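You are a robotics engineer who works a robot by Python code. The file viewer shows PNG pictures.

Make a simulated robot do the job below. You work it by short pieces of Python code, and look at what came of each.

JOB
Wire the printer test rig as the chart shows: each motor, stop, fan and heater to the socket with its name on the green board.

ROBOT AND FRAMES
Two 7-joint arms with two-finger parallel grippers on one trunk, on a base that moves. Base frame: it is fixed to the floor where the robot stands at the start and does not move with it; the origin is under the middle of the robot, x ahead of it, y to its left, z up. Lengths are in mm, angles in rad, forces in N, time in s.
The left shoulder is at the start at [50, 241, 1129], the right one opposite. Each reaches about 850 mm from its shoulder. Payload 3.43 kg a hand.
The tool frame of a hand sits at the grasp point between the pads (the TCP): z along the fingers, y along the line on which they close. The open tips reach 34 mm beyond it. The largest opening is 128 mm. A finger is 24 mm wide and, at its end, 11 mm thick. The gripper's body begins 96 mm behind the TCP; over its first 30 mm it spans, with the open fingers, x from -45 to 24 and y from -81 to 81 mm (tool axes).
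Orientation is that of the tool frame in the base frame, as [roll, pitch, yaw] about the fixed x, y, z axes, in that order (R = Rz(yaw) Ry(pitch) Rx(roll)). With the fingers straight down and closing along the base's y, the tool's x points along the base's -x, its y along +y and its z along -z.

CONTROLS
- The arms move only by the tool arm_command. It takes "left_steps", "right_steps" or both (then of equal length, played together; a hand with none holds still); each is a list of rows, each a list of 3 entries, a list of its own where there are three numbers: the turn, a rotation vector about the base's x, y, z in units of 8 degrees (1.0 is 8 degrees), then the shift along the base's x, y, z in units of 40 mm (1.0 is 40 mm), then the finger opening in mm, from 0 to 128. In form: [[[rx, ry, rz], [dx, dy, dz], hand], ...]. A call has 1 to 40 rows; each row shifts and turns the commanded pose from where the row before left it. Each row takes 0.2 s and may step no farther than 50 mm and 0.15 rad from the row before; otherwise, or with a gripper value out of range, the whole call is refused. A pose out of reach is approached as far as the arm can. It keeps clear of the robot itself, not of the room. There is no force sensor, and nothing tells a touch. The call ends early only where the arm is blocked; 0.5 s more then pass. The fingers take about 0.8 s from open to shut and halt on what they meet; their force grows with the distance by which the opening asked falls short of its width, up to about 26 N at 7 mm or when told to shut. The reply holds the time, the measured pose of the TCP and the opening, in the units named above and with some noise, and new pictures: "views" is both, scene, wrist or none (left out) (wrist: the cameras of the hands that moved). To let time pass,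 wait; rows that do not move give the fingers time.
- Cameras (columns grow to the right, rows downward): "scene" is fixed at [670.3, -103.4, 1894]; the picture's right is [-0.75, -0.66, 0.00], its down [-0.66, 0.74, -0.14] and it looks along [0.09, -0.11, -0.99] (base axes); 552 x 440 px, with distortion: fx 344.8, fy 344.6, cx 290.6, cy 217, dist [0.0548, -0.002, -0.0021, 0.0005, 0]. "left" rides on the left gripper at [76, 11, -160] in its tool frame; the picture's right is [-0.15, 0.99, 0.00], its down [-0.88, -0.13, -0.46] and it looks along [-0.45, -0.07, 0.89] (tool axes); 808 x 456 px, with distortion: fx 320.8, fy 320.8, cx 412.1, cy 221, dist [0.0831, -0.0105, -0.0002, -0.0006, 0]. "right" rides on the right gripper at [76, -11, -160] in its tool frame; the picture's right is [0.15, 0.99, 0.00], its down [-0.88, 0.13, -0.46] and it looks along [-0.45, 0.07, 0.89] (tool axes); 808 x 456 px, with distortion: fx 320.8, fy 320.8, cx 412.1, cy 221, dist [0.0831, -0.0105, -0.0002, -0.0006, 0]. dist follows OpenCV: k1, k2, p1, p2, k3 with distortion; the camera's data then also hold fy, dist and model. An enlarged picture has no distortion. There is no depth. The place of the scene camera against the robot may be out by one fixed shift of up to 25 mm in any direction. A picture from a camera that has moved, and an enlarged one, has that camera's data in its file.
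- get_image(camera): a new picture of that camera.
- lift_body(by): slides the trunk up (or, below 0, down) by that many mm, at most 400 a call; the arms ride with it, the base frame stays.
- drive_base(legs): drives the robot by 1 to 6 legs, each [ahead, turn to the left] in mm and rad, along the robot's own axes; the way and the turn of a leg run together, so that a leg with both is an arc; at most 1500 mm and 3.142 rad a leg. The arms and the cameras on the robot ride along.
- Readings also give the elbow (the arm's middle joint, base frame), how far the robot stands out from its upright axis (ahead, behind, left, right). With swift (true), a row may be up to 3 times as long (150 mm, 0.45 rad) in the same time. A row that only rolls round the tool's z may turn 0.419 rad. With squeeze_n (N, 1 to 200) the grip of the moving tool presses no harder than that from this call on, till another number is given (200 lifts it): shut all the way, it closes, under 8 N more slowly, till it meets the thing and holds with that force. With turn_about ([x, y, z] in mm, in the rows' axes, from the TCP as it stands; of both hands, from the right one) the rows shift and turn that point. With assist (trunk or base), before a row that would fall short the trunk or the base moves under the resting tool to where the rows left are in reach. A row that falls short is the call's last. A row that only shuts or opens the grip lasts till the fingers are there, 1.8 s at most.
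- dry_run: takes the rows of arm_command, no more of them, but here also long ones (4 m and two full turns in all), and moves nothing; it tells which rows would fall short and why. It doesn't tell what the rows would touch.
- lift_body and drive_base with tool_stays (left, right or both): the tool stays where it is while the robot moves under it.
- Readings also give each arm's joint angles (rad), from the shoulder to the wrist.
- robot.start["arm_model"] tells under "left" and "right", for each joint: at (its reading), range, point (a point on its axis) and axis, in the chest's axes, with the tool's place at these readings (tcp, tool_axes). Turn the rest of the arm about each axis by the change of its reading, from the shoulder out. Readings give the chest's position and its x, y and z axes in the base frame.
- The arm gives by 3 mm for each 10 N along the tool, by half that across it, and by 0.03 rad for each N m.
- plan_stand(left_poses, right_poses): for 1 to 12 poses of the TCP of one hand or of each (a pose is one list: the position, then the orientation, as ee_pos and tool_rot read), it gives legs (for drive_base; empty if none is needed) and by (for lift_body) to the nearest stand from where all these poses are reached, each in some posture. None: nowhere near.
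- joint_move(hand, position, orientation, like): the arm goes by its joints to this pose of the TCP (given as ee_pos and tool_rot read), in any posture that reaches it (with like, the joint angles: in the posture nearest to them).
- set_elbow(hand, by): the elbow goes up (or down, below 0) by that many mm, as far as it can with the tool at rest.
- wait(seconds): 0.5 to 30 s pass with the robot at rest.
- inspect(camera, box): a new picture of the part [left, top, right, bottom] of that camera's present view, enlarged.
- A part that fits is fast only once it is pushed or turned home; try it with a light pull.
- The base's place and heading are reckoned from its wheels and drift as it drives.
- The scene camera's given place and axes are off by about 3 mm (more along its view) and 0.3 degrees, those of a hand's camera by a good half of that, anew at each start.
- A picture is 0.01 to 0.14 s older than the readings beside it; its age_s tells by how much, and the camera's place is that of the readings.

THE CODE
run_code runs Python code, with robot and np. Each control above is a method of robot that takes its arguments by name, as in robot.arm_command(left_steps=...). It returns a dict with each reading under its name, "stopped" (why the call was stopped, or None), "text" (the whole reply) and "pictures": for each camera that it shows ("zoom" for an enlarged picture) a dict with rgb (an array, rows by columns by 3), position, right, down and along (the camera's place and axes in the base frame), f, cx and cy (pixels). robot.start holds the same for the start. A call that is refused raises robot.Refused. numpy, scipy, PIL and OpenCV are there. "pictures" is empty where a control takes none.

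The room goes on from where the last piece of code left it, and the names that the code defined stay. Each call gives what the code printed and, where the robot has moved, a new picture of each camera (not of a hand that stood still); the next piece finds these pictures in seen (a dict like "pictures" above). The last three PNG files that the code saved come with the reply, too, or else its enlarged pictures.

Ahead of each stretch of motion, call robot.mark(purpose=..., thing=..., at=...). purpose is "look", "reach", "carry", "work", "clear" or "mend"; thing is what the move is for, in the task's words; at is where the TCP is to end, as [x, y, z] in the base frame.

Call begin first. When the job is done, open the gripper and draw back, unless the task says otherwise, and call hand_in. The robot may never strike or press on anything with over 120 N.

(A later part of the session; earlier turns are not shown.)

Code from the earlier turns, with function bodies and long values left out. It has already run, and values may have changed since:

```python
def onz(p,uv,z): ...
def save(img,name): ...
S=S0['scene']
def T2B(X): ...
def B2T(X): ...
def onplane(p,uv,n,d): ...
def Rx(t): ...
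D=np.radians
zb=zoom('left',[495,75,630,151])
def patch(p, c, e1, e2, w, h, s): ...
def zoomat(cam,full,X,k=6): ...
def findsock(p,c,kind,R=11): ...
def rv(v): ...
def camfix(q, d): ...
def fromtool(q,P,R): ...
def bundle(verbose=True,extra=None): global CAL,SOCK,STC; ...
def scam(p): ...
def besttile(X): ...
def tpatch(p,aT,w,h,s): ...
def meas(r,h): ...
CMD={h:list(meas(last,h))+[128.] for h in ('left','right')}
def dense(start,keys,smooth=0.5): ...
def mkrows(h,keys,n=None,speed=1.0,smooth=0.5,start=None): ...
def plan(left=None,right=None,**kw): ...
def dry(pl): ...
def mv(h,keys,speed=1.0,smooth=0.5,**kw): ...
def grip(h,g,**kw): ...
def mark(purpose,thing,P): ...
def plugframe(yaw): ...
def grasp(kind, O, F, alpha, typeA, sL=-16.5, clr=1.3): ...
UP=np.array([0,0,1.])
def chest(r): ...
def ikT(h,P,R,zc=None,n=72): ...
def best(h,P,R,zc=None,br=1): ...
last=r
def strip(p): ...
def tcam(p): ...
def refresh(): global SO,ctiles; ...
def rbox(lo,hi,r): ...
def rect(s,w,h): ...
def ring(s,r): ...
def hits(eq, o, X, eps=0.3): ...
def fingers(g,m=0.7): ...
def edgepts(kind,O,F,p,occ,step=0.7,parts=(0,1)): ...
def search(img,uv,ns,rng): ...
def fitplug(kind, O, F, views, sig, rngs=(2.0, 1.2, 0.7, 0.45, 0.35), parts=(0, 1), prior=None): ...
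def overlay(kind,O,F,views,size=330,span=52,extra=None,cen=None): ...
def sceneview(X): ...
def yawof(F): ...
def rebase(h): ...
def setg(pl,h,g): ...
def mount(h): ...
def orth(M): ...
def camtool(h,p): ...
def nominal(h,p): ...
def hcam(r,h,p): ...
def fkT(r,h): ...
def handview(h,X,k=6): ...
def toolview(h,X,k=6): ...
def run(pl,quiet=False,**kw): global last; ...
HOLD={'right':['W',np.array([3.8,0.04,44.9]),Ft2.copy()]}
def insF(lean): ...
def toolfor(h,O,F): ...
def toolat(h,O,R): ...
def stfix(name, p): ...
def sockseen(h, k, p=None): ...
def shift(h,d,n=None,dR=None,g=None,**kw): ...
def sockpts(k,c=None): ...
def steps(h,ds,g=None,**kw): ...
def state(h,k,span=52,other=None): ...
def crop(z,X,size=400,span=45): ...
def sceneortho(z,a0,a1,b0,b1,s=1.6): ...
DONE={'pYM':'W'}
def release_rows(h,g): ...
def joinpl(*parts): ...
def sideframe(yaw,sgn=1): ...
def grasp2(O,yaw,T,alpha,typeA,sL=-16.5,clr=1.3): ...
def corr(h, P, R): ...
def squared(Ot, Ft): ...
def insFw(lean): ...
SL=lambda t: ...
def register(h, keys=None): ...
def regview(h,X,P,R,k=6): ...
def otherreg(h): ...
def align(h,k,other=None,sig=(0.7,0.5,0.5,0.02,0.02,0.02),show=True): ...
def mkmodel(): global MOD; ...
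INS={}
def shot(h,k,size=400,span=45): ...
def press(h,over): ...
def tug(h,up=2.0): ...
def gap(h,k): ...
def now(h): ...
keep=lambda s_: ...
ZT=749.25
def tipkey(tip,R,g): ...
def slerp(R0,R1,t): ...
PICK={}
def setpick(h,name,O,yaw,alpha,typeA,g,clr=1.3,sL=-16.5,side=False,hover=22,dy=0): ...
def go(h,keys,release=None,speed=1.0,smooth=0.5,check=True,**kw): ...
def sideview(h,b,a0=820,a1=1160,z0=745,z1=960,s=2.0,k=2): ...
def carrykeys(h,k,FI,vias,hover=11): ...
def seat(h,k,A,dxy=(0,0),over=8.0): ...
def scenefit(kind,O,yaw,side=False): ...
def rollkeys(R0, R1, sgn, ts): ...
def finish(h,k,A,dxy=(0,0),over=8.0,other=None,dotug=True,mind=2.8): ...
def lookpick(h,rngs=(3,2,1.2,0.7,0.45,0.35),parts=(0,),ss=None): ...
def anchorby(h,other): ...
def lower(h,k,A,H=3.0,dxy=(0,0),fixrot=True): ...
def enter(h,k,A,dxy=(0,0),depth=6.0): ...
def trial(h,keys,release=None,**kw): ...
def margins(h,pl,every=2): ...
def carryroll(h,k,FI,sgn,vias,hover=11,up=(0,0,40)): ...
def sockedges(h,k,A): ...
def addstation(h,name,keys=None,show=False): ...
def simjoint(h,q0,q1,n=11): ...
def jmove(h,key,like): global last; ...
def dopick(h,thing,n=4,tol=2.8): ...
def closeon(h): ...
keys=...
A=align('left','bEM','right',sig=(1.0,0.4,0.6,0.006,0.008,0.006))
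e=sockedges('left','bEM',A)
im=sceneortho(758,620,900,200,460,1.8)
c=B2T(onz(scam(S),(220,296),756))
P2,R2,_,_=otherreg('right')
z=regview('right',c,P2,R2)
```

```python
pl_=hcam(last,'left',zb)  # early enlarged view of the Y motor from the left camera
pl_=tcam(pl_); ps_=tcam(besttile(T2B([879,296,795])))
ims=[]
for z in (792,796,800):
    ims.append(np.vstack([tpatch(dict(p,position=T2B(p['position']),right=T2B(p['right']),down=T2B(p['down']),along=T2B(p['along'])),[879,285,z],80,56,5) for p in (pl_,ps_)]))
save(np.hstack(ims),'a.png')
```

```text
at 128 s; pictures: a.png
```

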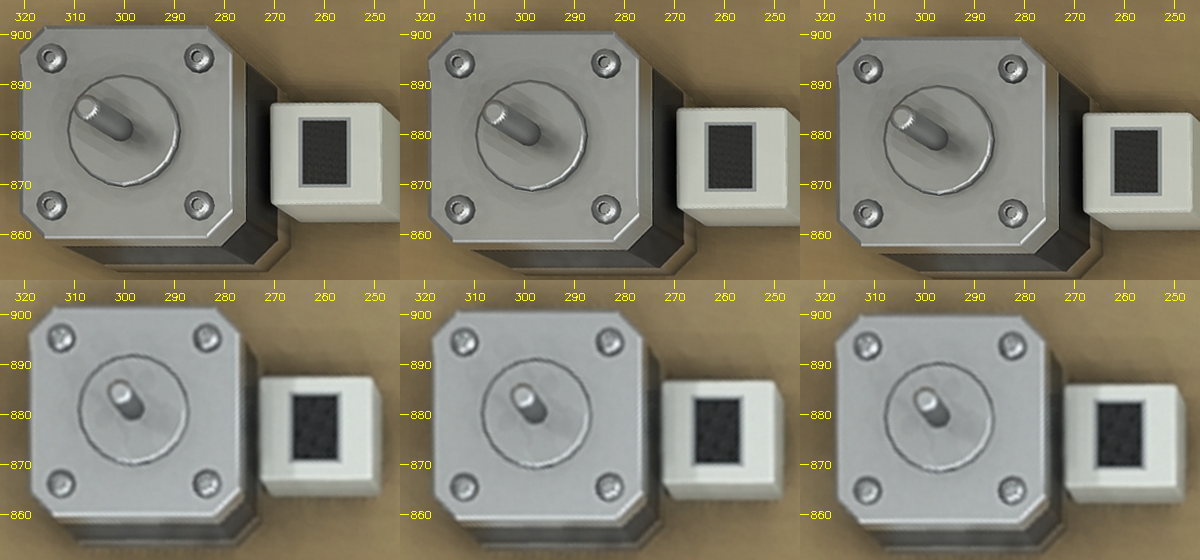

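```python
O1,yw,im=scenefit('W',[703,380],133,side=True)
hk=setpick('left','W3L',O1,yw,50,True,32,clr=8.5,sL=-13,side=True,hover=22)
P,R,_=CMD['left']; Rb=rollkeys(R,hk[1],1,[0.25,0.7,1.0])
keys=[(P-90*R[:,2],R,26),tipkey([910,250,955],Rb[0],28),tipkey([790,320,915],Rb[1],32),tipkey([718,365,835],Rb[2],32),hk]
pl=trial('left',keys,26)
Pg,Rg=grasp2(np.r_[O1[:2],ZT+6]+[10,9,0],yw,12,D(50),True); print(best('left',Pg,Rg,br=-1))
save(im,'a.png')
```

```text
scene fit [703.55 380.83 757.25] 130.9 [0.4]
25 every row is in reach
((array([ 1.46,  0.34, -2.26,  1.48,  1.78, -1.68,  0.26]), array([344.49, 329.27, -44.77]), np.float64(0.3079337319633848)), np.float64(477.5369860163358))
at 128 s; pictures: scene, a.png
```

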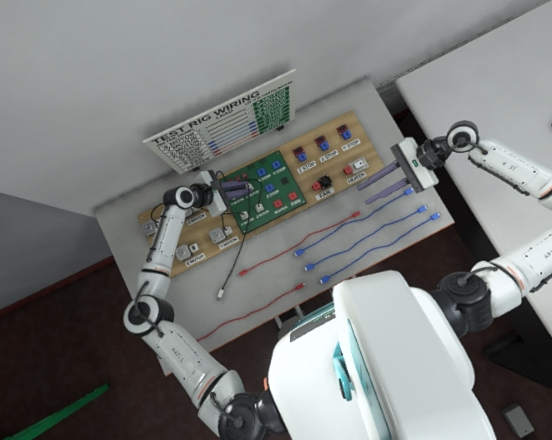

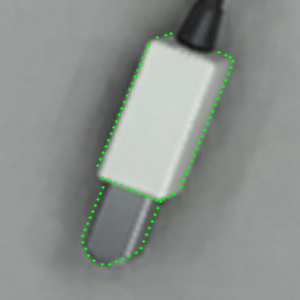

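```python
nn_=np.array([np.sin(yw),-np.cos(yw),0]); print(nn_)
keys[-1]=(hk[0]+7*nn_,hk[1],32)
mark('clear','let go of the plug in E MOTOR on the green board, on to the other plug of its lead',keys[-1][0])
go('left',keys,release=26)
im=lookpick('left'); save(im,'a.png')
```

```text
[0.76 0.65 0.  ]
left t 133.4 n 25 tcp [728.51 362.18 810.56] err [-0.95  0.57 -0.04] ee [-0.52 -0.12  0.19] mrad [ 3.4  2.9 -0.1] g 31.9 q [ 1.45  0.42 -2.12  1.58  1.73 -1.8   0.32] zc 1178.8
plug [702.52 381.44 756.99] 132.2 off anchor [ 1.13 -0.26 -0.38 -0.    0.02  0.  ] q [1.0] reg [0. 0. 0.] 0
at 133 s; pictures: scene, left, a.png
```

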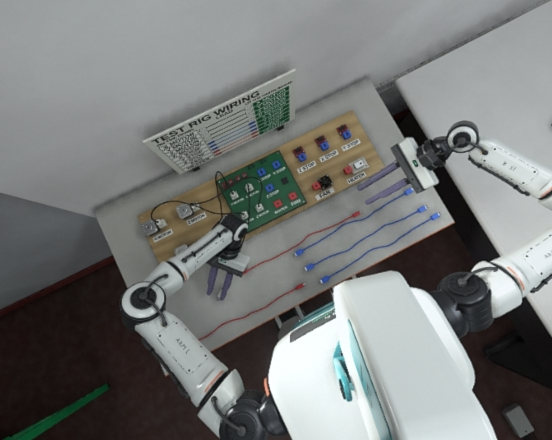

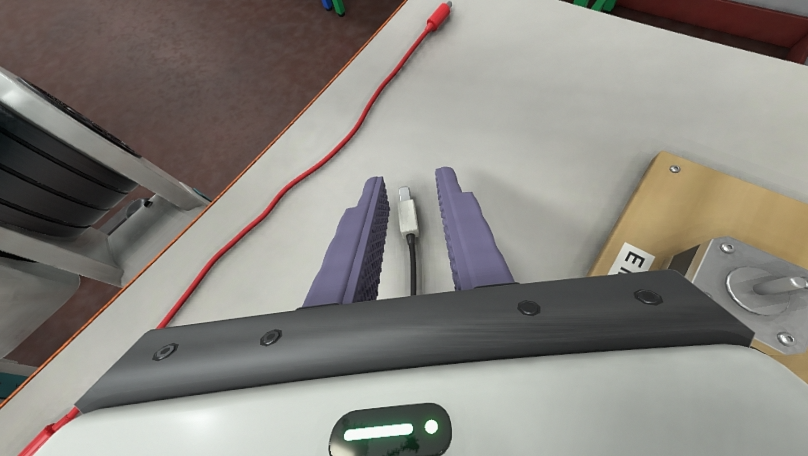

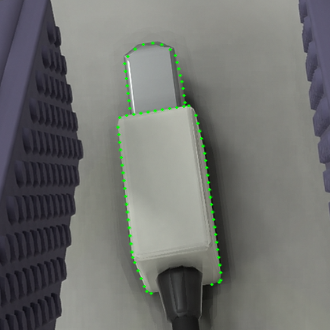

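```python
d=PICK['left']; yw=d['yaw']; nn_=np.array([np.sin(yw),-np.cos(yw),0])
Pg,Rg=grasp2(d['O'],yw,16,D(50),True,sL=-13.5,clr=9.7)
Pc=CMD['left'][0]+Pg-d['P']; Rc=Rg@d['R'].T@CMD['left'][1]   # hand centred on the plug, corner 9.7 up
def at(x,z): return (Pc+nn_*(x+6+16)+UP*(z-9.7),Rc,32.)        # near finger x from the pivot edge, z above the table
mark('mend','tip the white plug of the E MOTOR lead onto its flat side',at(2,17.5)[0])
a=mkrows('left',[at(-14.5,9.7)],n=4); parts=[a]
for x,z in ((-12,10.2),(-9.5,13),(-6.5,15.5),(-2.5,17),(2,17.5)): parts.append(mkrows('left',[at(x,z)],n=1,start=parts[-1][1][-1]))
run({'left':joinpl(*parts)})
z,_=handview('left',d['O']+8*nn_,k=5); save(z['rgb'],'a.png')
```

```text
left t 135.6 n 9 tcp [742.4  373.73 797.69] err [-0.34  0.43  0.3 ] ee [-0.9   0.09  1.01] mrad [ 3.5 -0.3 -1.8] g 31.9 q [ 1.42  0.43 -2.12  1.5   1.7  -1.79  0.26] zc 1178.8
at 136 s; pictures: scene, left, a.png
```

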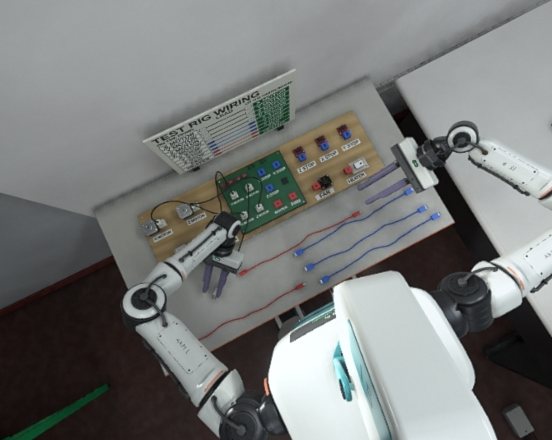

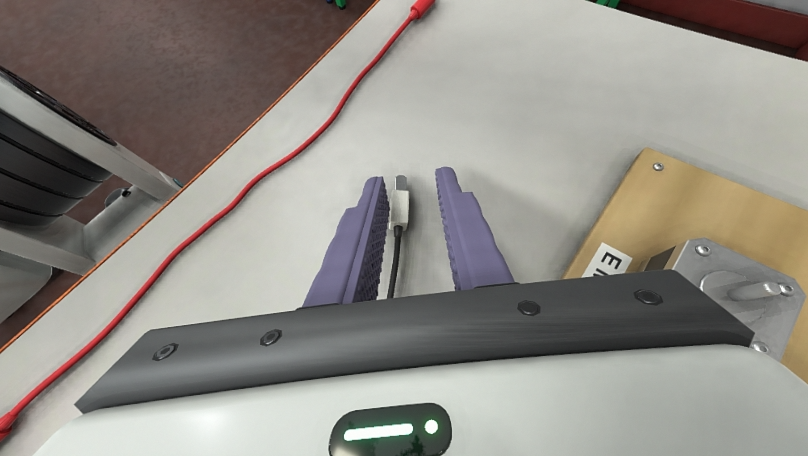

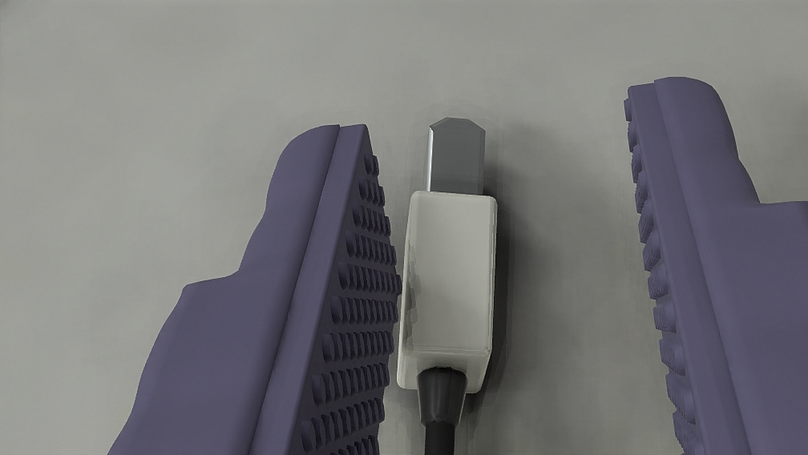

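```python
P,R=now('left'); occ=[P+f@R.T for f in fingers(31.9)]; ims=[]; res_=[]
O0=d['O']+16.5*nn_; V=[(regview('left',O0-6*sideframe(yw)[:,0],P,R),occ)]
for roll in (0,15,30):
    F=sideframe(yw-D(6))@Rx(D(roll)); O=O0.copy(); O[2]=ZT+8*np.cos(D(roll))+6*np.sin(D(roll))
    O1,F1,inf=fitplug('W',O,F,V,[3,1.0,4,0.3,0.15,0.05],rngs=(4,3,2,1.2,0.7,0.45,0.35)); res_.append((inf['q'][0],O1,F1))
    n2=np.array([np.sin(yawof(F1)),-np.cos(yawof(F1)),0])
    print(roll,O1,'yaw',np.degrees(yawof(F1)),'roll',np.degrees(np.arctan2(F1[:,1]@n2,F1[2,1])),'pitch',np.degrees(F1[2,0]),inf['q']); ims.append(overlay('W',O1,F1,V,size=400))
save(np.hstack(ims),'a.png')
```

```text
0 [713.58 392.04 757.42] yaw 122.48746958553346 roll 6.214525978311242 pitch 0.23249809453311523 [0.76]
15 [713.29 391.41 758.5 ] yaw 124.51137260985922 roll 12.866068463614049 pitch 1.531622345212036 [0.97]
30 [713.47 391.28 758.94] yaw 124.45440154740271 roll 12.816570525183627 pitch 1.6479519803536795 [0.96]
at 136 s; pictures: a.png
```

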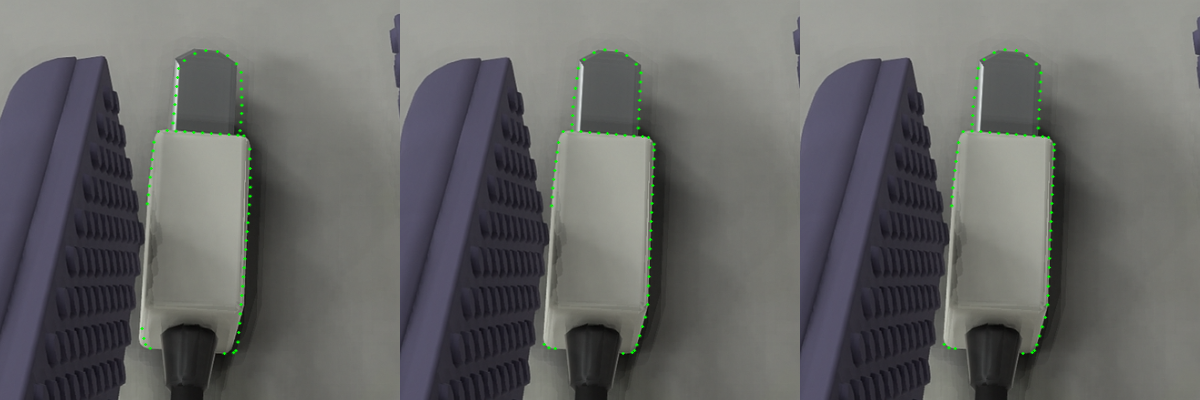

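```python
steps('left',[nn_*3+UP*0.7,nn_*3+UP*0.4,nn_*4+UP*0.0,nn_*4-UP*0.4])
z,_=handview('left',O0+10*nn_,k=5); save(z['rgb'],'a.png')
```

```text
left t 136.9 n 4 tcp [753.06 383.07 797.02] err [-0.05  0.36 -1.07] ee [-0.14 -0.34 -0.39] mrad [ 4.5  2.2 -1.1] g 31.9 q [ 1.43  0.44 -2.13  1.46  1.69 -1.8   0.22] zc 1178.8
at 137 s; pictures: scene, left, a.png
```

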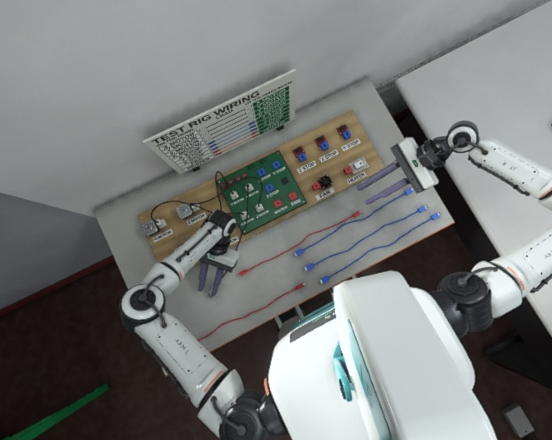

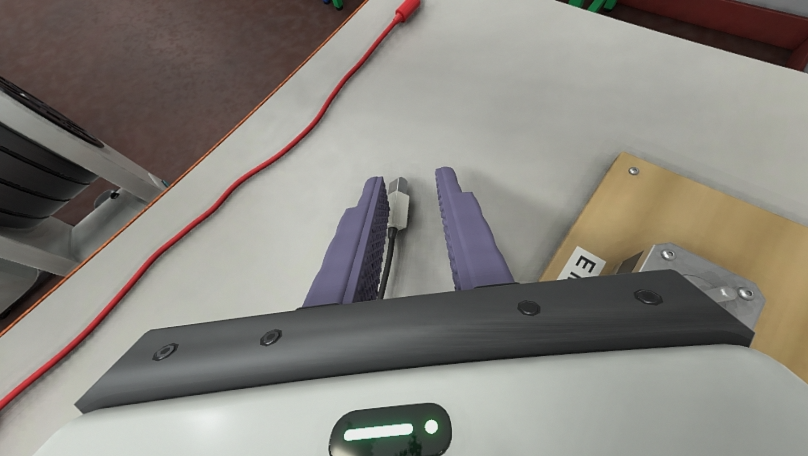

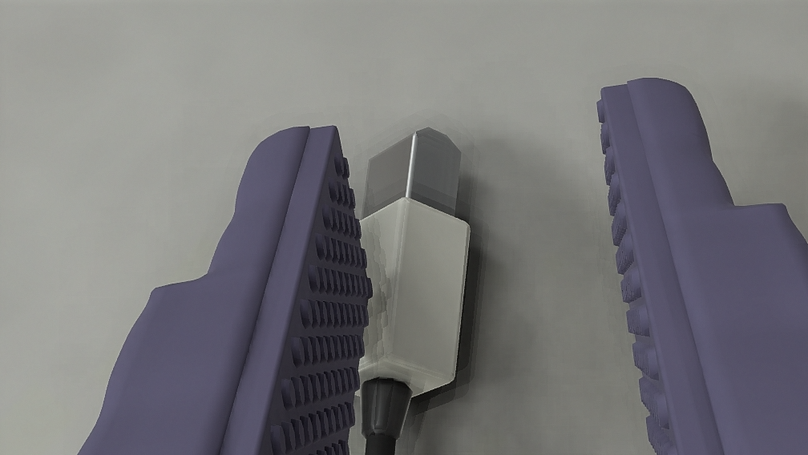

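```python
steps('left',[nn_*4-UP*0.3,nn_*4-UP*1.2,nn_*3.5-UP*1.8])
z,_=handview('left',O0+20*nn_,k=5); save(z['rgb'],'a.png')
```

```text
left t 138.1 n 3 tcp [761.34 391.3  795.14] err [-0.29  0.87  0.35] ee [-0.13  0.12  1.01] mrad [ 4.5  2.5 -1. ] g 31.9 q [ 1.42  0.44 -2.13  1.42  1.68 -1.8   0.18] zc 1178.8
at 138 s; pictures: scene, left, a.png
```

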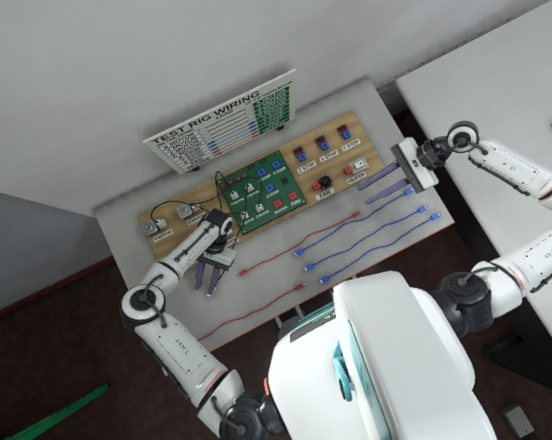

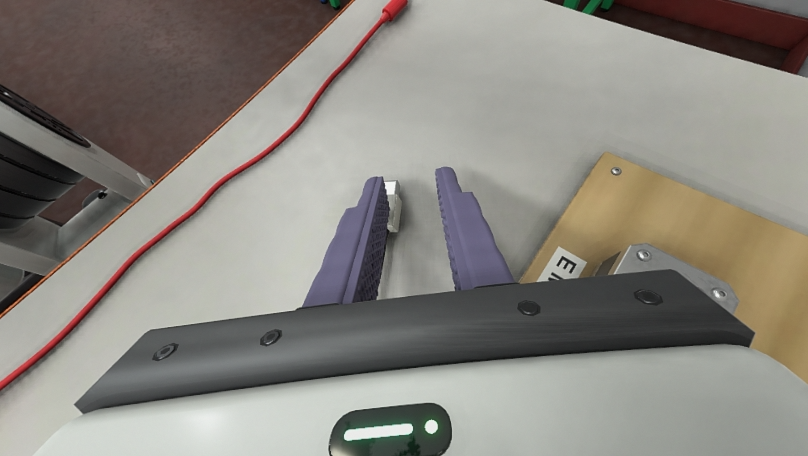

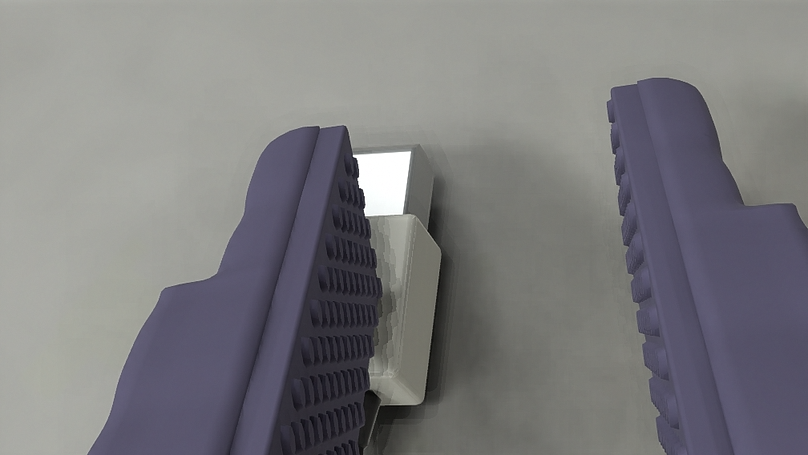

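```python
P,R=now('left'); occ=[P+f@R.T for f in fingers(31.9)]; ims=[]; res_=[]
z=regview('left',O0+20*nn_,P,R,k=5); V=[(z,occ)]
print('finger corner',P+R@np.array([-11.75,-16,34]),P+R@np.array([-11.75,16,34]))
c=onplane(z,(414,215),[0,0,1],ZT+13); print(c)
for roll in (90,78,65):
    F=sideframe(D(117))@Rx(D(roll)); O=c-F@np.array([0,8,6*np.sign(F[2,2])]); O[2]=ZT+8*np.cos(D(roll))+6*np.sin(D(roll))
    O1,F1,inf=fitplug('W',O,F,V,[3,2.0,2,0.2,0.15,0.15],rngs=(3,2,1.2,0.7,0.45,0.35)); res_.append((inf['q'][0],O1,F1))
    n2=np.array([np.sin(yawof(F1)),-np.cos(yawof(F1)),0])
    print(roll,O1,'yaw',np.degrees(yawof(F1)),'roll',np.degrees(np.arctan2(F1[:,1]@n2,F1[2,1])),'pitch',np.degrees(F1[2,0]),inf['q']); ims.append(overlay('W',O1,F1,V,size=400))
ims.append(crop(sceneview(O1)[0],O1,400,70))
save(np.hstack(ims),'a.png')
```

```text
finger corner [737.08 394.31 764.28] [760.8  415.79 764.32]
[732.09 406.57 762.25]
90 [724.22 401.73 755.64] yaw 122.34636788437295 roll 104.50990931055618 pitch -4.605292255515803 [0.93]
78 [727.1  402.66 755.44] yaw 121.8180197744794 roll 80.16378734348444 pitch -4.118391495360163 [0.91]
65 [727.29 402.5  755.91] yaw 121.80714385503984 roll 79.6310546941195 pitch -4.267747399596222 [0.92]
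at 138 s; pictures: a.png
```

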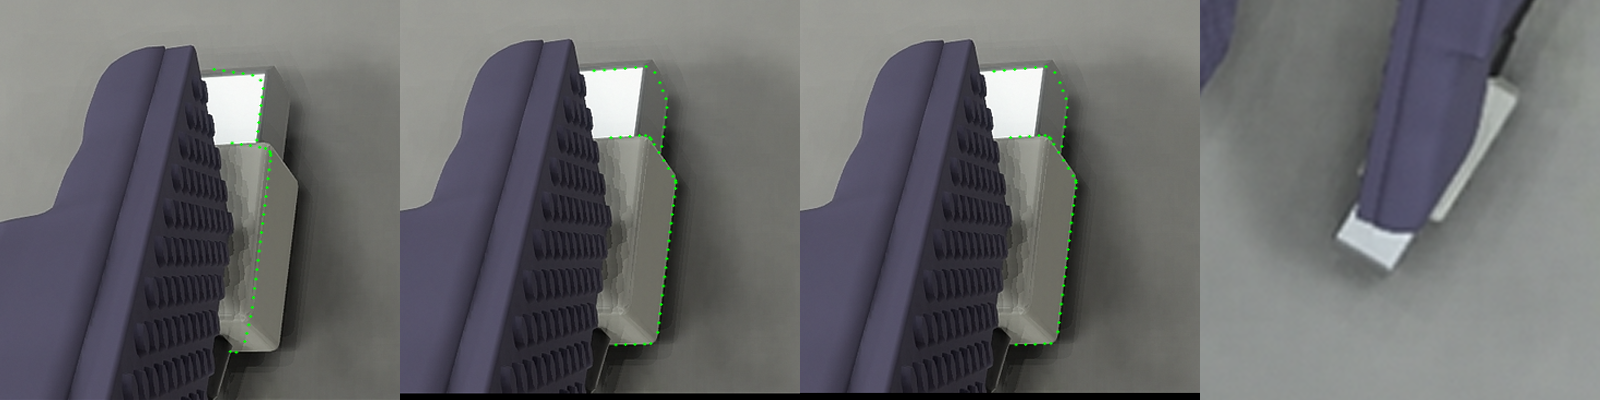

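```python
steps('left',[UP*3-nn_*1,UP*4-nn_*4,UP*2-nn_*8,-nn_*6,-nn_*3])
P,R=now('left'); z=regview('left',O0+12*nn_,P,R,k=5); save(z['rgb'],'a.png')
```

```text
left t 139.4 n 5 tcp [745.17 376.16 803.36] err [-0.17  0.51 -0.43] ee [ 1.12 -0.06  1.01] mrad [ 4.8  0.6 -1.8] g 31.9 q [ 1.44  0.43 -2.13  1.51  1.71 -1.8   0.26] zc 1179.5
at 139 s; pictures: scene, left, a.png
```

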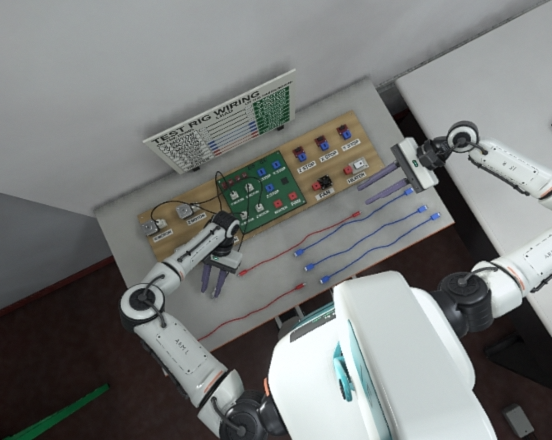

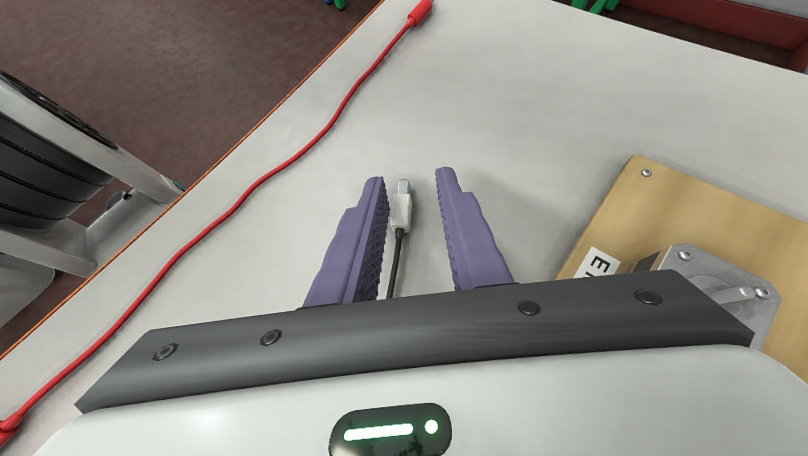

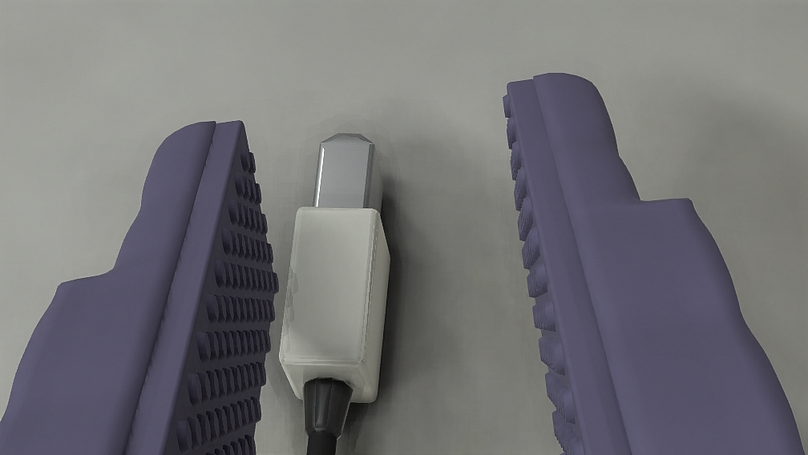

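```python
P,R=now('left'); occ=[P+f@R.T for f in fingers(31.9)]; z=regview('left',O0,P,R); V=[(z,occ)]
c=np.array([716,393,ZT+8]); best_=None
for dn in (-4,0,4):
    O1,F1,inf=fitplug('W',c+dn*nn_,sideframe(D(123)),V,[4,0.6,4,0.1,0.15,0.05],rngs=(4,3,2,1.2,0.7,0.45,0.35))
    if best_ is None or inf['q'][0]>best_[0]: best_=(inf['q'][0],O1,F1)
_,O1,F1=best_; n2=np.array([np.sin(yawof(F1)),-np.cos(yawof(F1)),0])
print(best_[0],O1,'yaw',np.degrees(yawof(F1)),'roll',np.degrees(np.arctan2(F1[:,1]@n2,F1[2,1])),'pitch',np.degrees(F1[2,0]))
P2,R2,_,_=otherreg('right'); zr=regview('right',np.array([900,170,830.]),P2,R2,k=2.5)
save(np.hstack([sceneortho(850,700,1040,40,420,1.34)[:455],zr['rgb']]),'a.png')
```

```text
0.9 [716.62 395.6  756.84] yaw 121.28003687792918 roll 0.33931136513015586 pitch 1.2155162923632452
at 139 s; pictures: a.png
```

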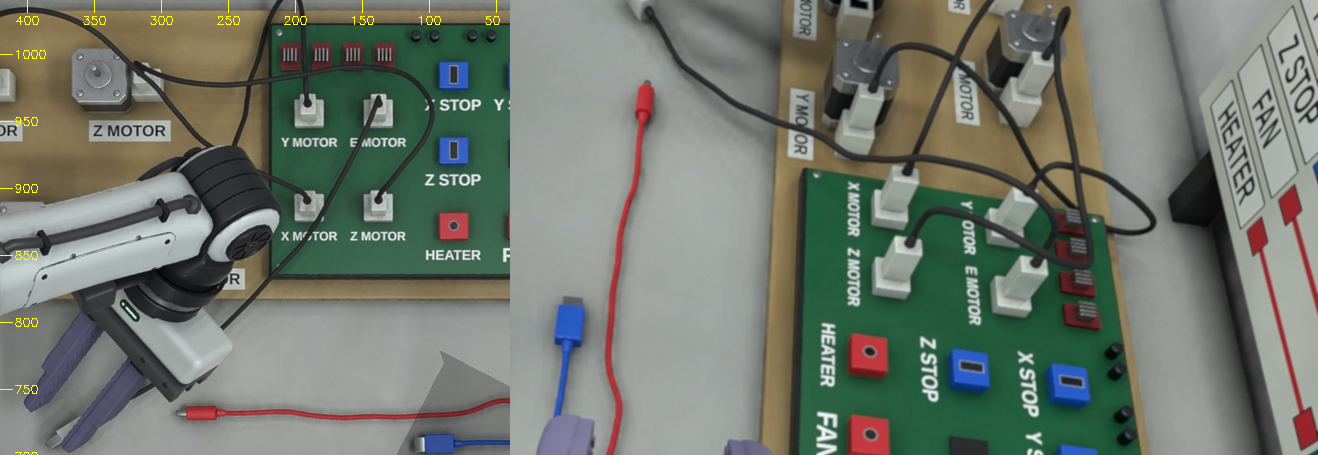

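```python
hk=setpick('left','W3L',O1,yawof(F1),54,True,28,clr=1.3,sL=-25.3,side=True,hover=18)
d=PICK['left']; d['anchor']=d['O'].copy(); d['O']=np.array([O1[0],O1[1],0.5*(O1[2]+ZT+8)])
Pg,Rg=grasp2(d['O'],d['yaw'],16,d['alpha'],True,d['sL'],d['clr']); Pc,Rc=corr('left',Pg,Rg)
mark('reach','second white plug of the E MOTOR lead',Pg)
go('left',[(Pc+[0,0,15],Rc,28),(Pc,Rc,28)],speed=0.35,smooth=0.1)
im=lookpick('left'); P,R=d['P'],d['R']; Ot,Ft=(d['O1']-P)@R,R.T@d['F1']
def corners(Ot,Ft): return [np.round((np.array([x,0,34])-Ot)@Ft,1) for x in (-11.75,11.75)]
print('finger corners in plug frame (s,w,h)',corners(Ot,Ft)); save(im,'a.png')
```

```text
left t 141.2 n 7 tcp [740.51 356.19 779.95] err [-0.11  0.33 -0.32] ee [-0.07 -0.1   0.33] mrad [-0.6  3.6  1.2] g 28.2 q [ 1.37  0.29 -2.17  1.45  1.63 -1.82  0.21] zc 1179.5
plug [716.92 395.18 756.85] 121.6 off anchor [-0.51 -0.4   0.03 -0.    0.01  0.  ] q [1.0] reg [ 0.27 -0.22  0.01] 1
finger corners in plug frame (s,w,h) [array([-25.4,  -6.4,  -0.4]), array([-11.5,  12.6,  -0.2])]
at 141 s; pictures: scene, left, a.png
```

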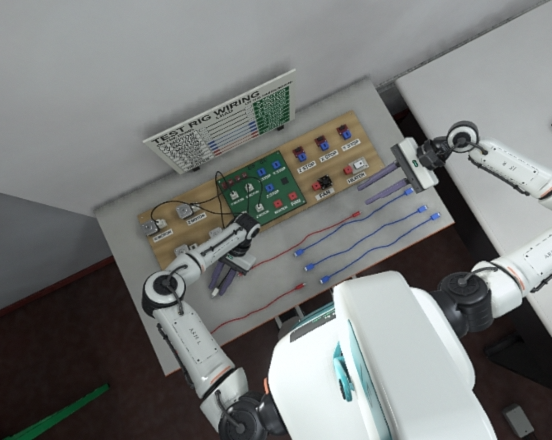

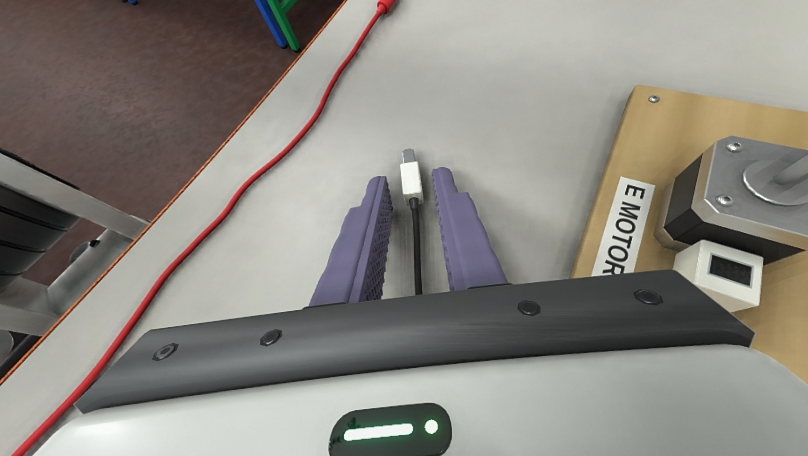

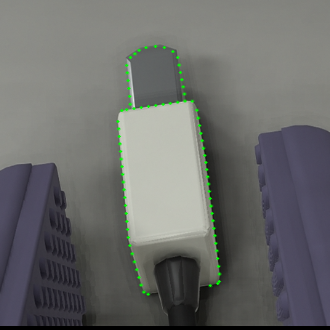

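```python
im=closeon('left'); save(im,'b.png'); print(corners(*HOLD['left'][1:]))
assert last['left_gripper_width']>9
FI=insFw((-1,0,0))
keys=carrykeys('left','pEM',FI,[([745,365,850],0.3),([800,335,925],0.7),([868,375,895],1),([879,383,850],1)],hover=12)
keys[0]=toolat('left',CMD['left'][0]+CMD['left'][1]@HOLD['left'][1]+[10,-12,35],CMD['left'][1])+(0,)
go('left',keys,speed=0.8)
A=align('left','pEM',sig=(1.0,0.6,0.4,0.01,0.01,0.04)); e=sockedges('left','pEM',A); print(corners(A['Ot'],A['Ft']))
```

```text
opening 11.1
held [ 8.41 -0.48 50.71] [ 0.   -0.01 -0.48 -0.    0.    0.  ] [0.97]
[array([-25.4,  -6.4,   0.5]), array([-11.5,  12.6,   0.5])]
left t 146.7 n 21 tcp [856.05 384.54 850.91] err [-0.25  0.78 -1.2 ] ee [-0.03  0.35 -0.31] mrad [ 4.3  3.2 -3.7] g 11.0 q [ 1.48  1.22 -2.02  2.27  0.5  -1.01  1.45] zc 1181.8
reg [-0.61  0.3   0.43 -0.83 -0.24 -0.33] [('pEM', 0.2), ('bXS', 0.3), ('bYS', 0.1)]
own   [0.33 0.06 0.07 0.   0.01 0.04] [0.96] tip-sock [-1.68  1.13 10.84]
socket seen (array([ 0.08, -0.04,  0.  ]), array([13.1,  9. ]))
tilt (deg, a b) [-2.74 -0.35] yaw -0.40026190926922195
socket edges: offset [ 0.03 -0.04] support a,b [29. 48.] rms 0.02
[array([-26. ,  -5.3,   0.1]), array([-11.3,  13. ,   0.3])]
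at 147 s; pictures: scene, left, b.png, a.png
```

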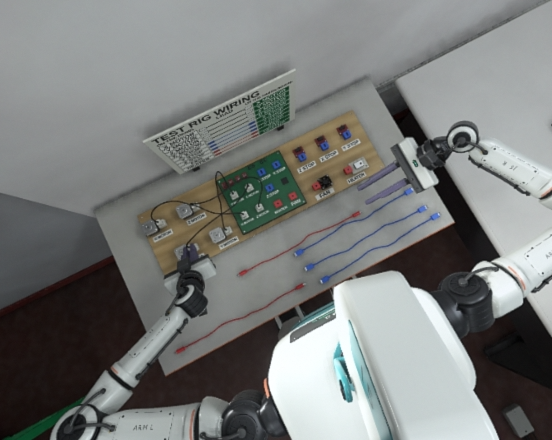

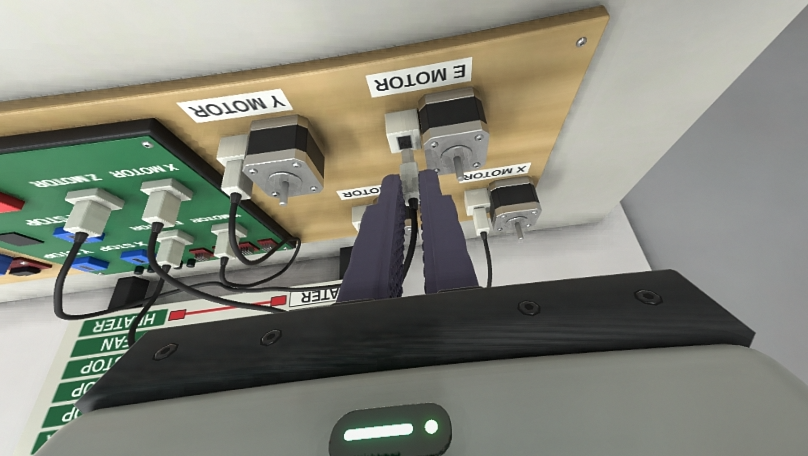

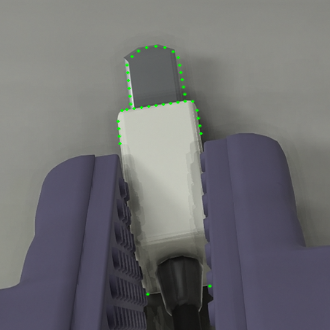

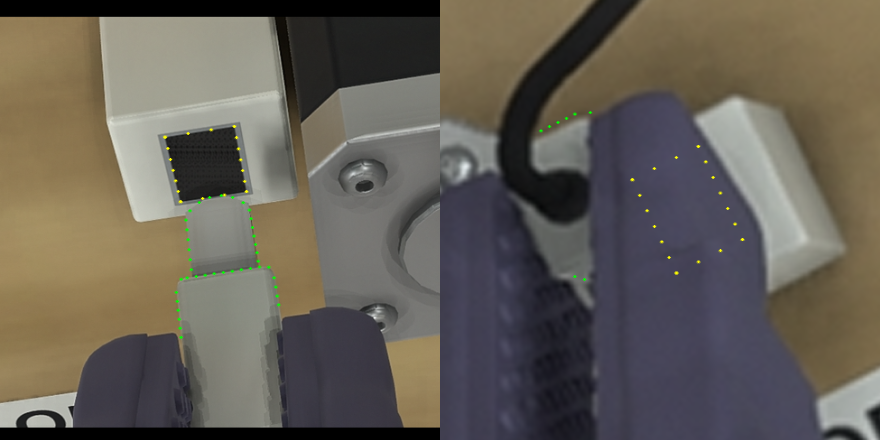

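```python
kind,Ot,Ft=HOLD['left']; Vt=[toolview('left',Ot-6*Ft[:,0])]
Ot2,Ft2,inf=fitplug('W',Ot,Ft,Vt,[1,0.3,0.4,0.004,0.006,0.004],parts=(0,),rngs=(1,0.6,0.4,0.3)); print(np.round(inf['x'],2),inf['q'])
im=overlay('W',Ot,Ft,Vt,size=440,span=40)
A=align('left','pEM',sig=(0.7,0.3,0.4,0.006,0.006,0.003),show=False)
P2,R2,_,_=otherreg('right'); occ=[A['P']+f@A['R'].T for f in fingers(12)]
zs_=sceneview(A['O'])[0]; 
save(np.hstack([im,overlay('W',A['O'],A['F'],[(regview('right',A['tip'],P2,R2),[]),(zs_,[])],size=440,span=60,extra=sockpts('pEM'),cen=A['O'])]),'a.png')
```

```text
[ 0.04 -0.03  0.16  0.    0.    0.  ] [1.0]
reg [-0.61  0.3   0.43 -0.83 -0.24 -0.33] [('pEM', 0.2), ('bXS', 0.3), ('bYS', 0.2)]
own   [ 0.05 -0.03  0.06  0.    0.01  0.  ] [0.86] tip-sock [-1.    1.18 11.11]
socket seen (array([ 0.08, -0.04,  0.  ]), array([13.1,  9. ]))
tilt (deg, a b) [-0.18 -0.1 ] yaw -0.33030392596469377
at 147 s; pictures: a.png
```

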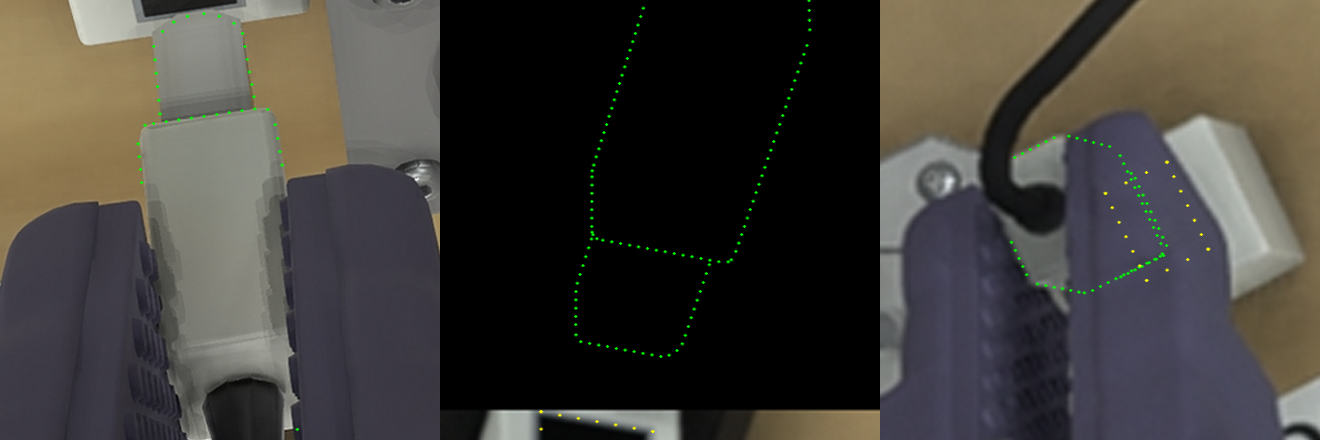

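```python
lower('left','pEM',A,H=4.0,dxy=(-0.2,0))
A=align('left','pEM',sig=(0.5,0.2,0.3,0.004,0.004,0.002)); e=sockedges('left','pEM',A)
assert np.abs(A['tip']-SO['pEM'])[:2].max()<1.6
d=enter('left','pEM',A,dxy=(-0.2,0),depth=8.0)
P,R=now('left'); print('finger low corner z',(P+R@np.array([11.75,0,34]))[2])
kind,Ot,Ft=HOLD['left']; Vt=[toolview('left',Ot-6*Ft[:,0])]
save(np.hstack([shot('left','pEM',440,60),overlay('W',Ot,Ft,Vt,size=440,span=45)]),'a.png')
```

```text
left t 147.5 n 3 tcp [856.62 383.78 844.1 ] err [-0.3   1.3  -0.83] ee [-0.8   1.46 -0.23] mrad [-2.1 -2.1 -4.1] g 11.0 q [ 1.45  1.21 -2.03  2.26  0.46 -1.    1.47] zc 1181.8
reg [-0.42 -0.4   0.14 -0.21  0.01 -0.59] [('bYS', 0.1)]
own   [ 0.03 -0.    0.02  0.    0.    0.  ] [0.82] tip-sock [ 0.24 -0.54  4.17]
socket seen (array([-2.32,  0.23,  0.  ]), array([ 9.8, 10. ]))
tilt (deg, a b) [ 0.27 -0.43] yaw -0.4123185875531721
socket edges: offset [-0.04 -0.37] support a,b [22. 37.] rms 0.02
left t 148.7 n 4 tcp [856.9  383.07 833.42] err [0.42 0.04 0.66] ee [ 0.94 -0.51  0.95] mrad [-2.8 -6.7 -5.5] g 11.0 q [ 1.42  1.2  -2.03  2.24  0.42 -0.98  1.5 ] zc 1181.8
depth reached 6.5 of 8.0 commanded
finger low corner z 799.1396210872687
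at 149 s; pictures: scene, left, a.png
```

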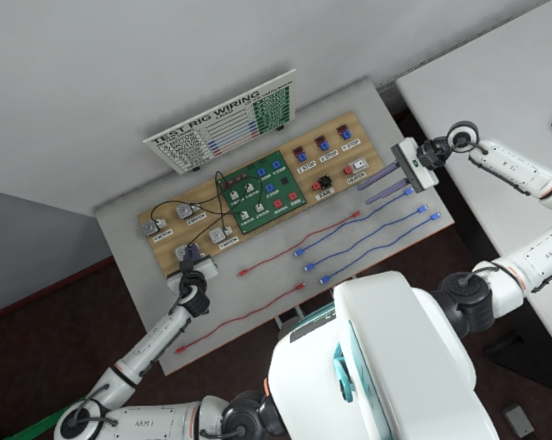

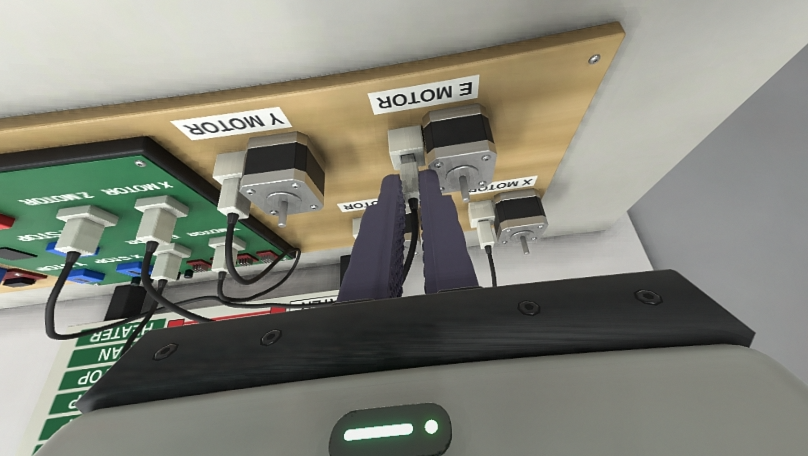

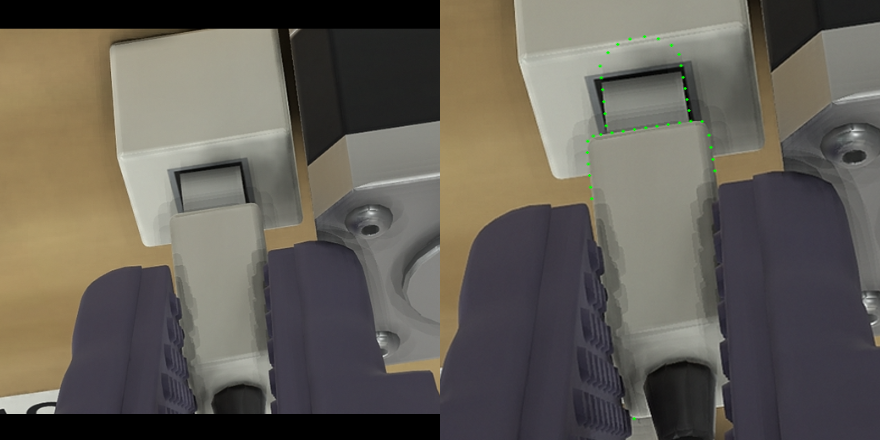

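```python
steps('left',[[0,0,-1.8]]); P,R=now('left'); gp=(P+R@HOLD['left'][1])[2]-SO['pEM'][2]; print('gap',gp); ims=[shot('left','pEM',400,50)]
P,R,g=CMD['left']; a=mkrows('left',[(P+[0,0,1.5],R,0)],n=1); 
mark('clear','let go of the started plug in the E MOTOR socket, to grip it across its wide side',P+[0,0,1.5])
run({'left':joinpl(a,([[[0,0,0],[0,0,0],17.]],[[a[1][-1][0],R,17.]]))})
ims.append(shot('left','pEM',400,50)); save(np.hstack(ims),'a.png')
```

```text
left t 149.0 n 1 tcp [857.29 383.56 833.5 ] err [0.82 0.53 2.55] ee [0.55 0.52 3.25] mrad [-2.6 -8.8 -6.5] g 11.0 q [ 1.42  1.2  -2.03  2.24  0.41 -0.98  1.5 ] zc 1181.8
gap 6.5964076996023095
left t 149.9 n 2 tcp [856.57 383.81 832.82] err [0.09 0.79 0.36] ee [0.08 0.34 1.75] mrad [ 3.5 -5.5  1.1] g 16.4 q [ 1.42  1.2  -2.03  2.24  0.41 -1.    1.5 ] zc 1181.8
at 150 s; pictures: scene, left, a.png
```

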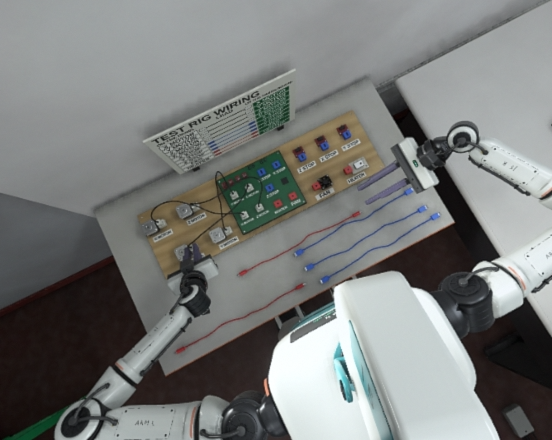

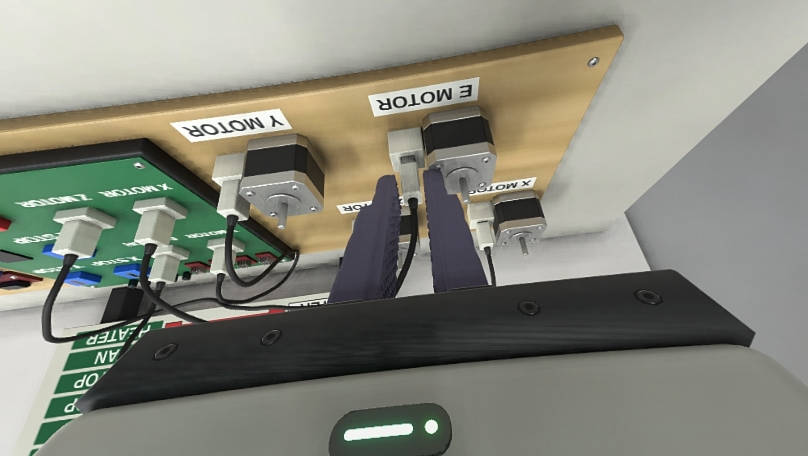

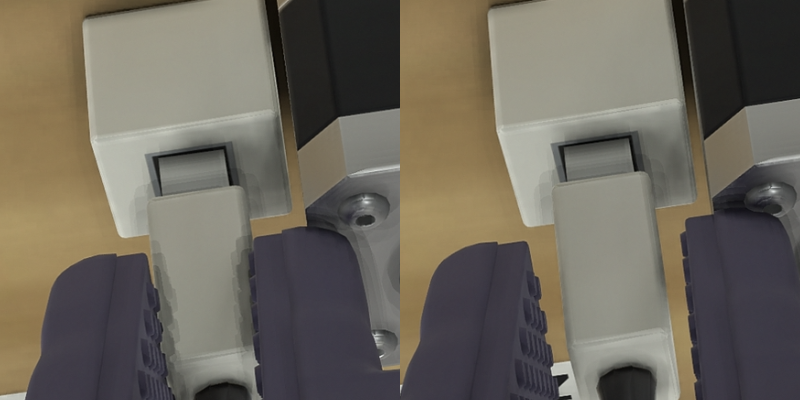

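```python
Fw=insF((0,-1,0)); Ow=SO['pEM']+[0,0,6.4]
Pg,Rg=grasp('W',Ow,Fw,D(52),True,sL=-16.0,clr=1.5)
P,R,_=CMD['left']
Rm=slerp(R,Rg,0.5); tip0=P+34*R[:,2]; tip1=Pg+34*Rg[:,2]
keys=[(P-22*R[:,2]+[0,0,4],R,24),tipkey([866,370,828],Rm,32),(Pg-22*Rg[:,2],Rg,32),(Pg,Rg,30)]
mark('reach','white plug in the E MOTOR socket, across its wide side',Pg)
go('left',keys,speed=0.8,smooth=0.3)
P,R=now('left'); HOLD['left']=['W',(Ow-P)@R,R.T@Fw]
Vt=[toolview('left',HOLD['left'][1]-6*HOLD['left'][2][:,0])]
Ot2,Ft2,inf=fitplug('W',*HOLD['left'][1:],Vt,[1.5,2,0.8,0.03,0.02,0.03],parts=(0,)); print(Ot2,np.round(inf['x'],2),inf['q'],corners(Ot2,Ft2))
save(np.hstack([overlay('W',Ot2,Ft2,Vt,size=400),shot('left','pEM',400,60)]),'a.png')
```

```text
left t 153.8 n 17 tcp [878.6  357.8  822.46] err [-0.84  0.2  -0.7 ] ee [-0.4  -0.54  0.04] mrad [2.7 1.2 3.8] g 30.6 q [ 1.29  0.46 -1.72  1.52  1.03 -1.9   2.68] zc 1177.1
[ 0.89 -1.41 43.28] [-0.27  0.43 -0.55  0.01  0.   -0.07] [1.0] [array([-15. ,  -2.5,  -4.2]), array([-0.5, -1.3, 14.3])]
at 154 s; pictures: scene, left, a.png
```

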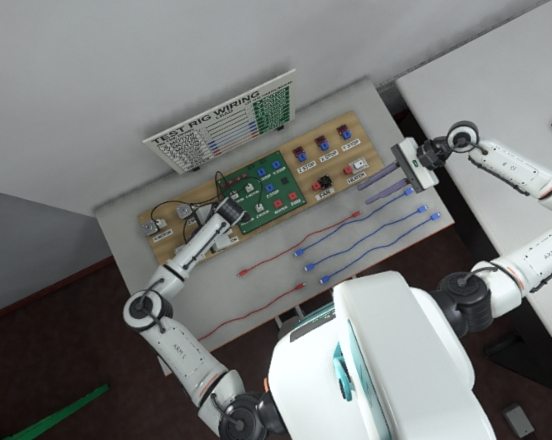

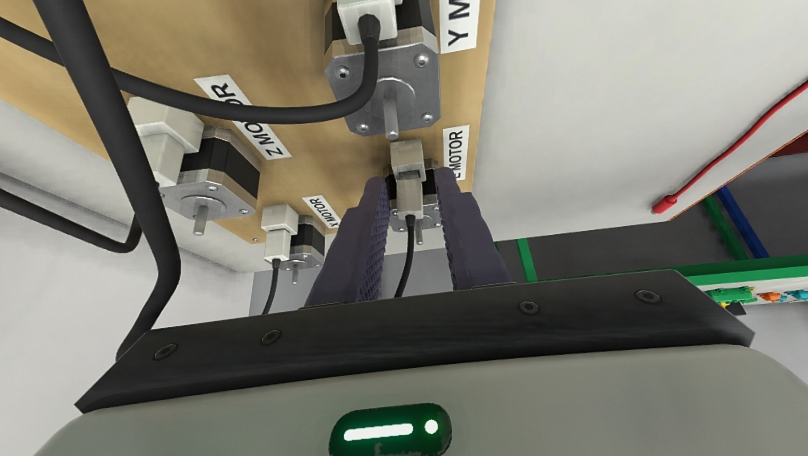

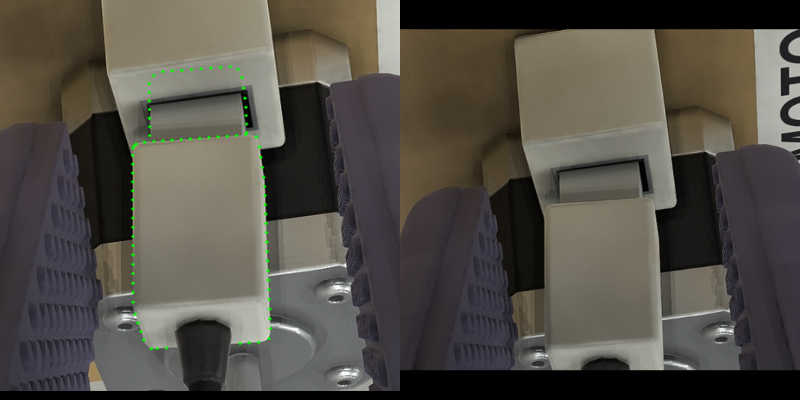

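```python
steps('left',[[0.9,0,0.8]],quiet=True); grip('left',0)
P,R=now('left'); Ot,Ft=squared((Ow-P)@R,R.T@Fw); Vt=[toolview('left',Ot-6*Ft[:,0])]
Ot2,Ft2,inf=fitplug('W',Ot,Ft,Vt,[1.5,0.3,0.5,0.006,0.01,0.006],parts=(0,)); print(Ot2,np.round(inf['x'],2),inf['q'],corners(Ot2,Ft2)); HOLD['left']=['W',Ot2,Ft2]
g0=(P+R@Ot2)[2]-SO['pEM'][2]; print('gap',g0,(P+R@Ot2)-SO['pEM']); ims=[shot('left','pEM',330)]
assert last['left_gripper_width']>14
INS['left']=dict(k='pEM',zseat=CMD['left'][0][2]-g0)
z=press('left',7.5); ims.append(shot('left','pEM',330))
if z<1.2: tug('left',2.0); ims.append(shot('left','pEM',330))
save(np.hstack(ims),'a.png')
```

```text
left t 155.4 n 1 tcp [879.99 359.53 823.58] err [-0.35  1.93 -0.38] ee [ 0.92  0.95 -1.26] mrad [2.3 1.2 3.3] g 15.0 q [ 1.29  0.46 -1.72  1.52  1.03 -1.9   2.68] zc 1177.1
[ 2.49  0.04 42.27] [-1.2  -0.04 -0.37  0.   -0.   -0.  ] [0.81] [array([-15.3,   0. ,  -6.1]), array([-0.8,  0. , 12.4])]
gap 7.595198963312328 [0.39 0.37 7.6 ]
left t 156.8 n 5 tcp [879.51 357.73 816.18] err [-0.83  0.13  7.31] ee [ 0.53 -0.27  7.33] mrad [20.9  0.7  7.1] g 15.0 q [ 1.27  0.44 -1.72  1.49  1.02 -1.9   2.68] zc 1178.0
gap 0.65, arm gives 8.1
left t 157.4 n 2 tcp [879.11 359.46 816.34] err [-1.23  1.86 -2.03] ee [-0.8   1.25 -1.87] mrad [ 3.2  3.8 -0.4] g 14.9 q [ 1.28  0.46 -1.72  1.51  1.02 -1.89  2.67] zc 1177.0
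gap under pull 0.37
at 158 s; pictures: scene, left, a.png
```

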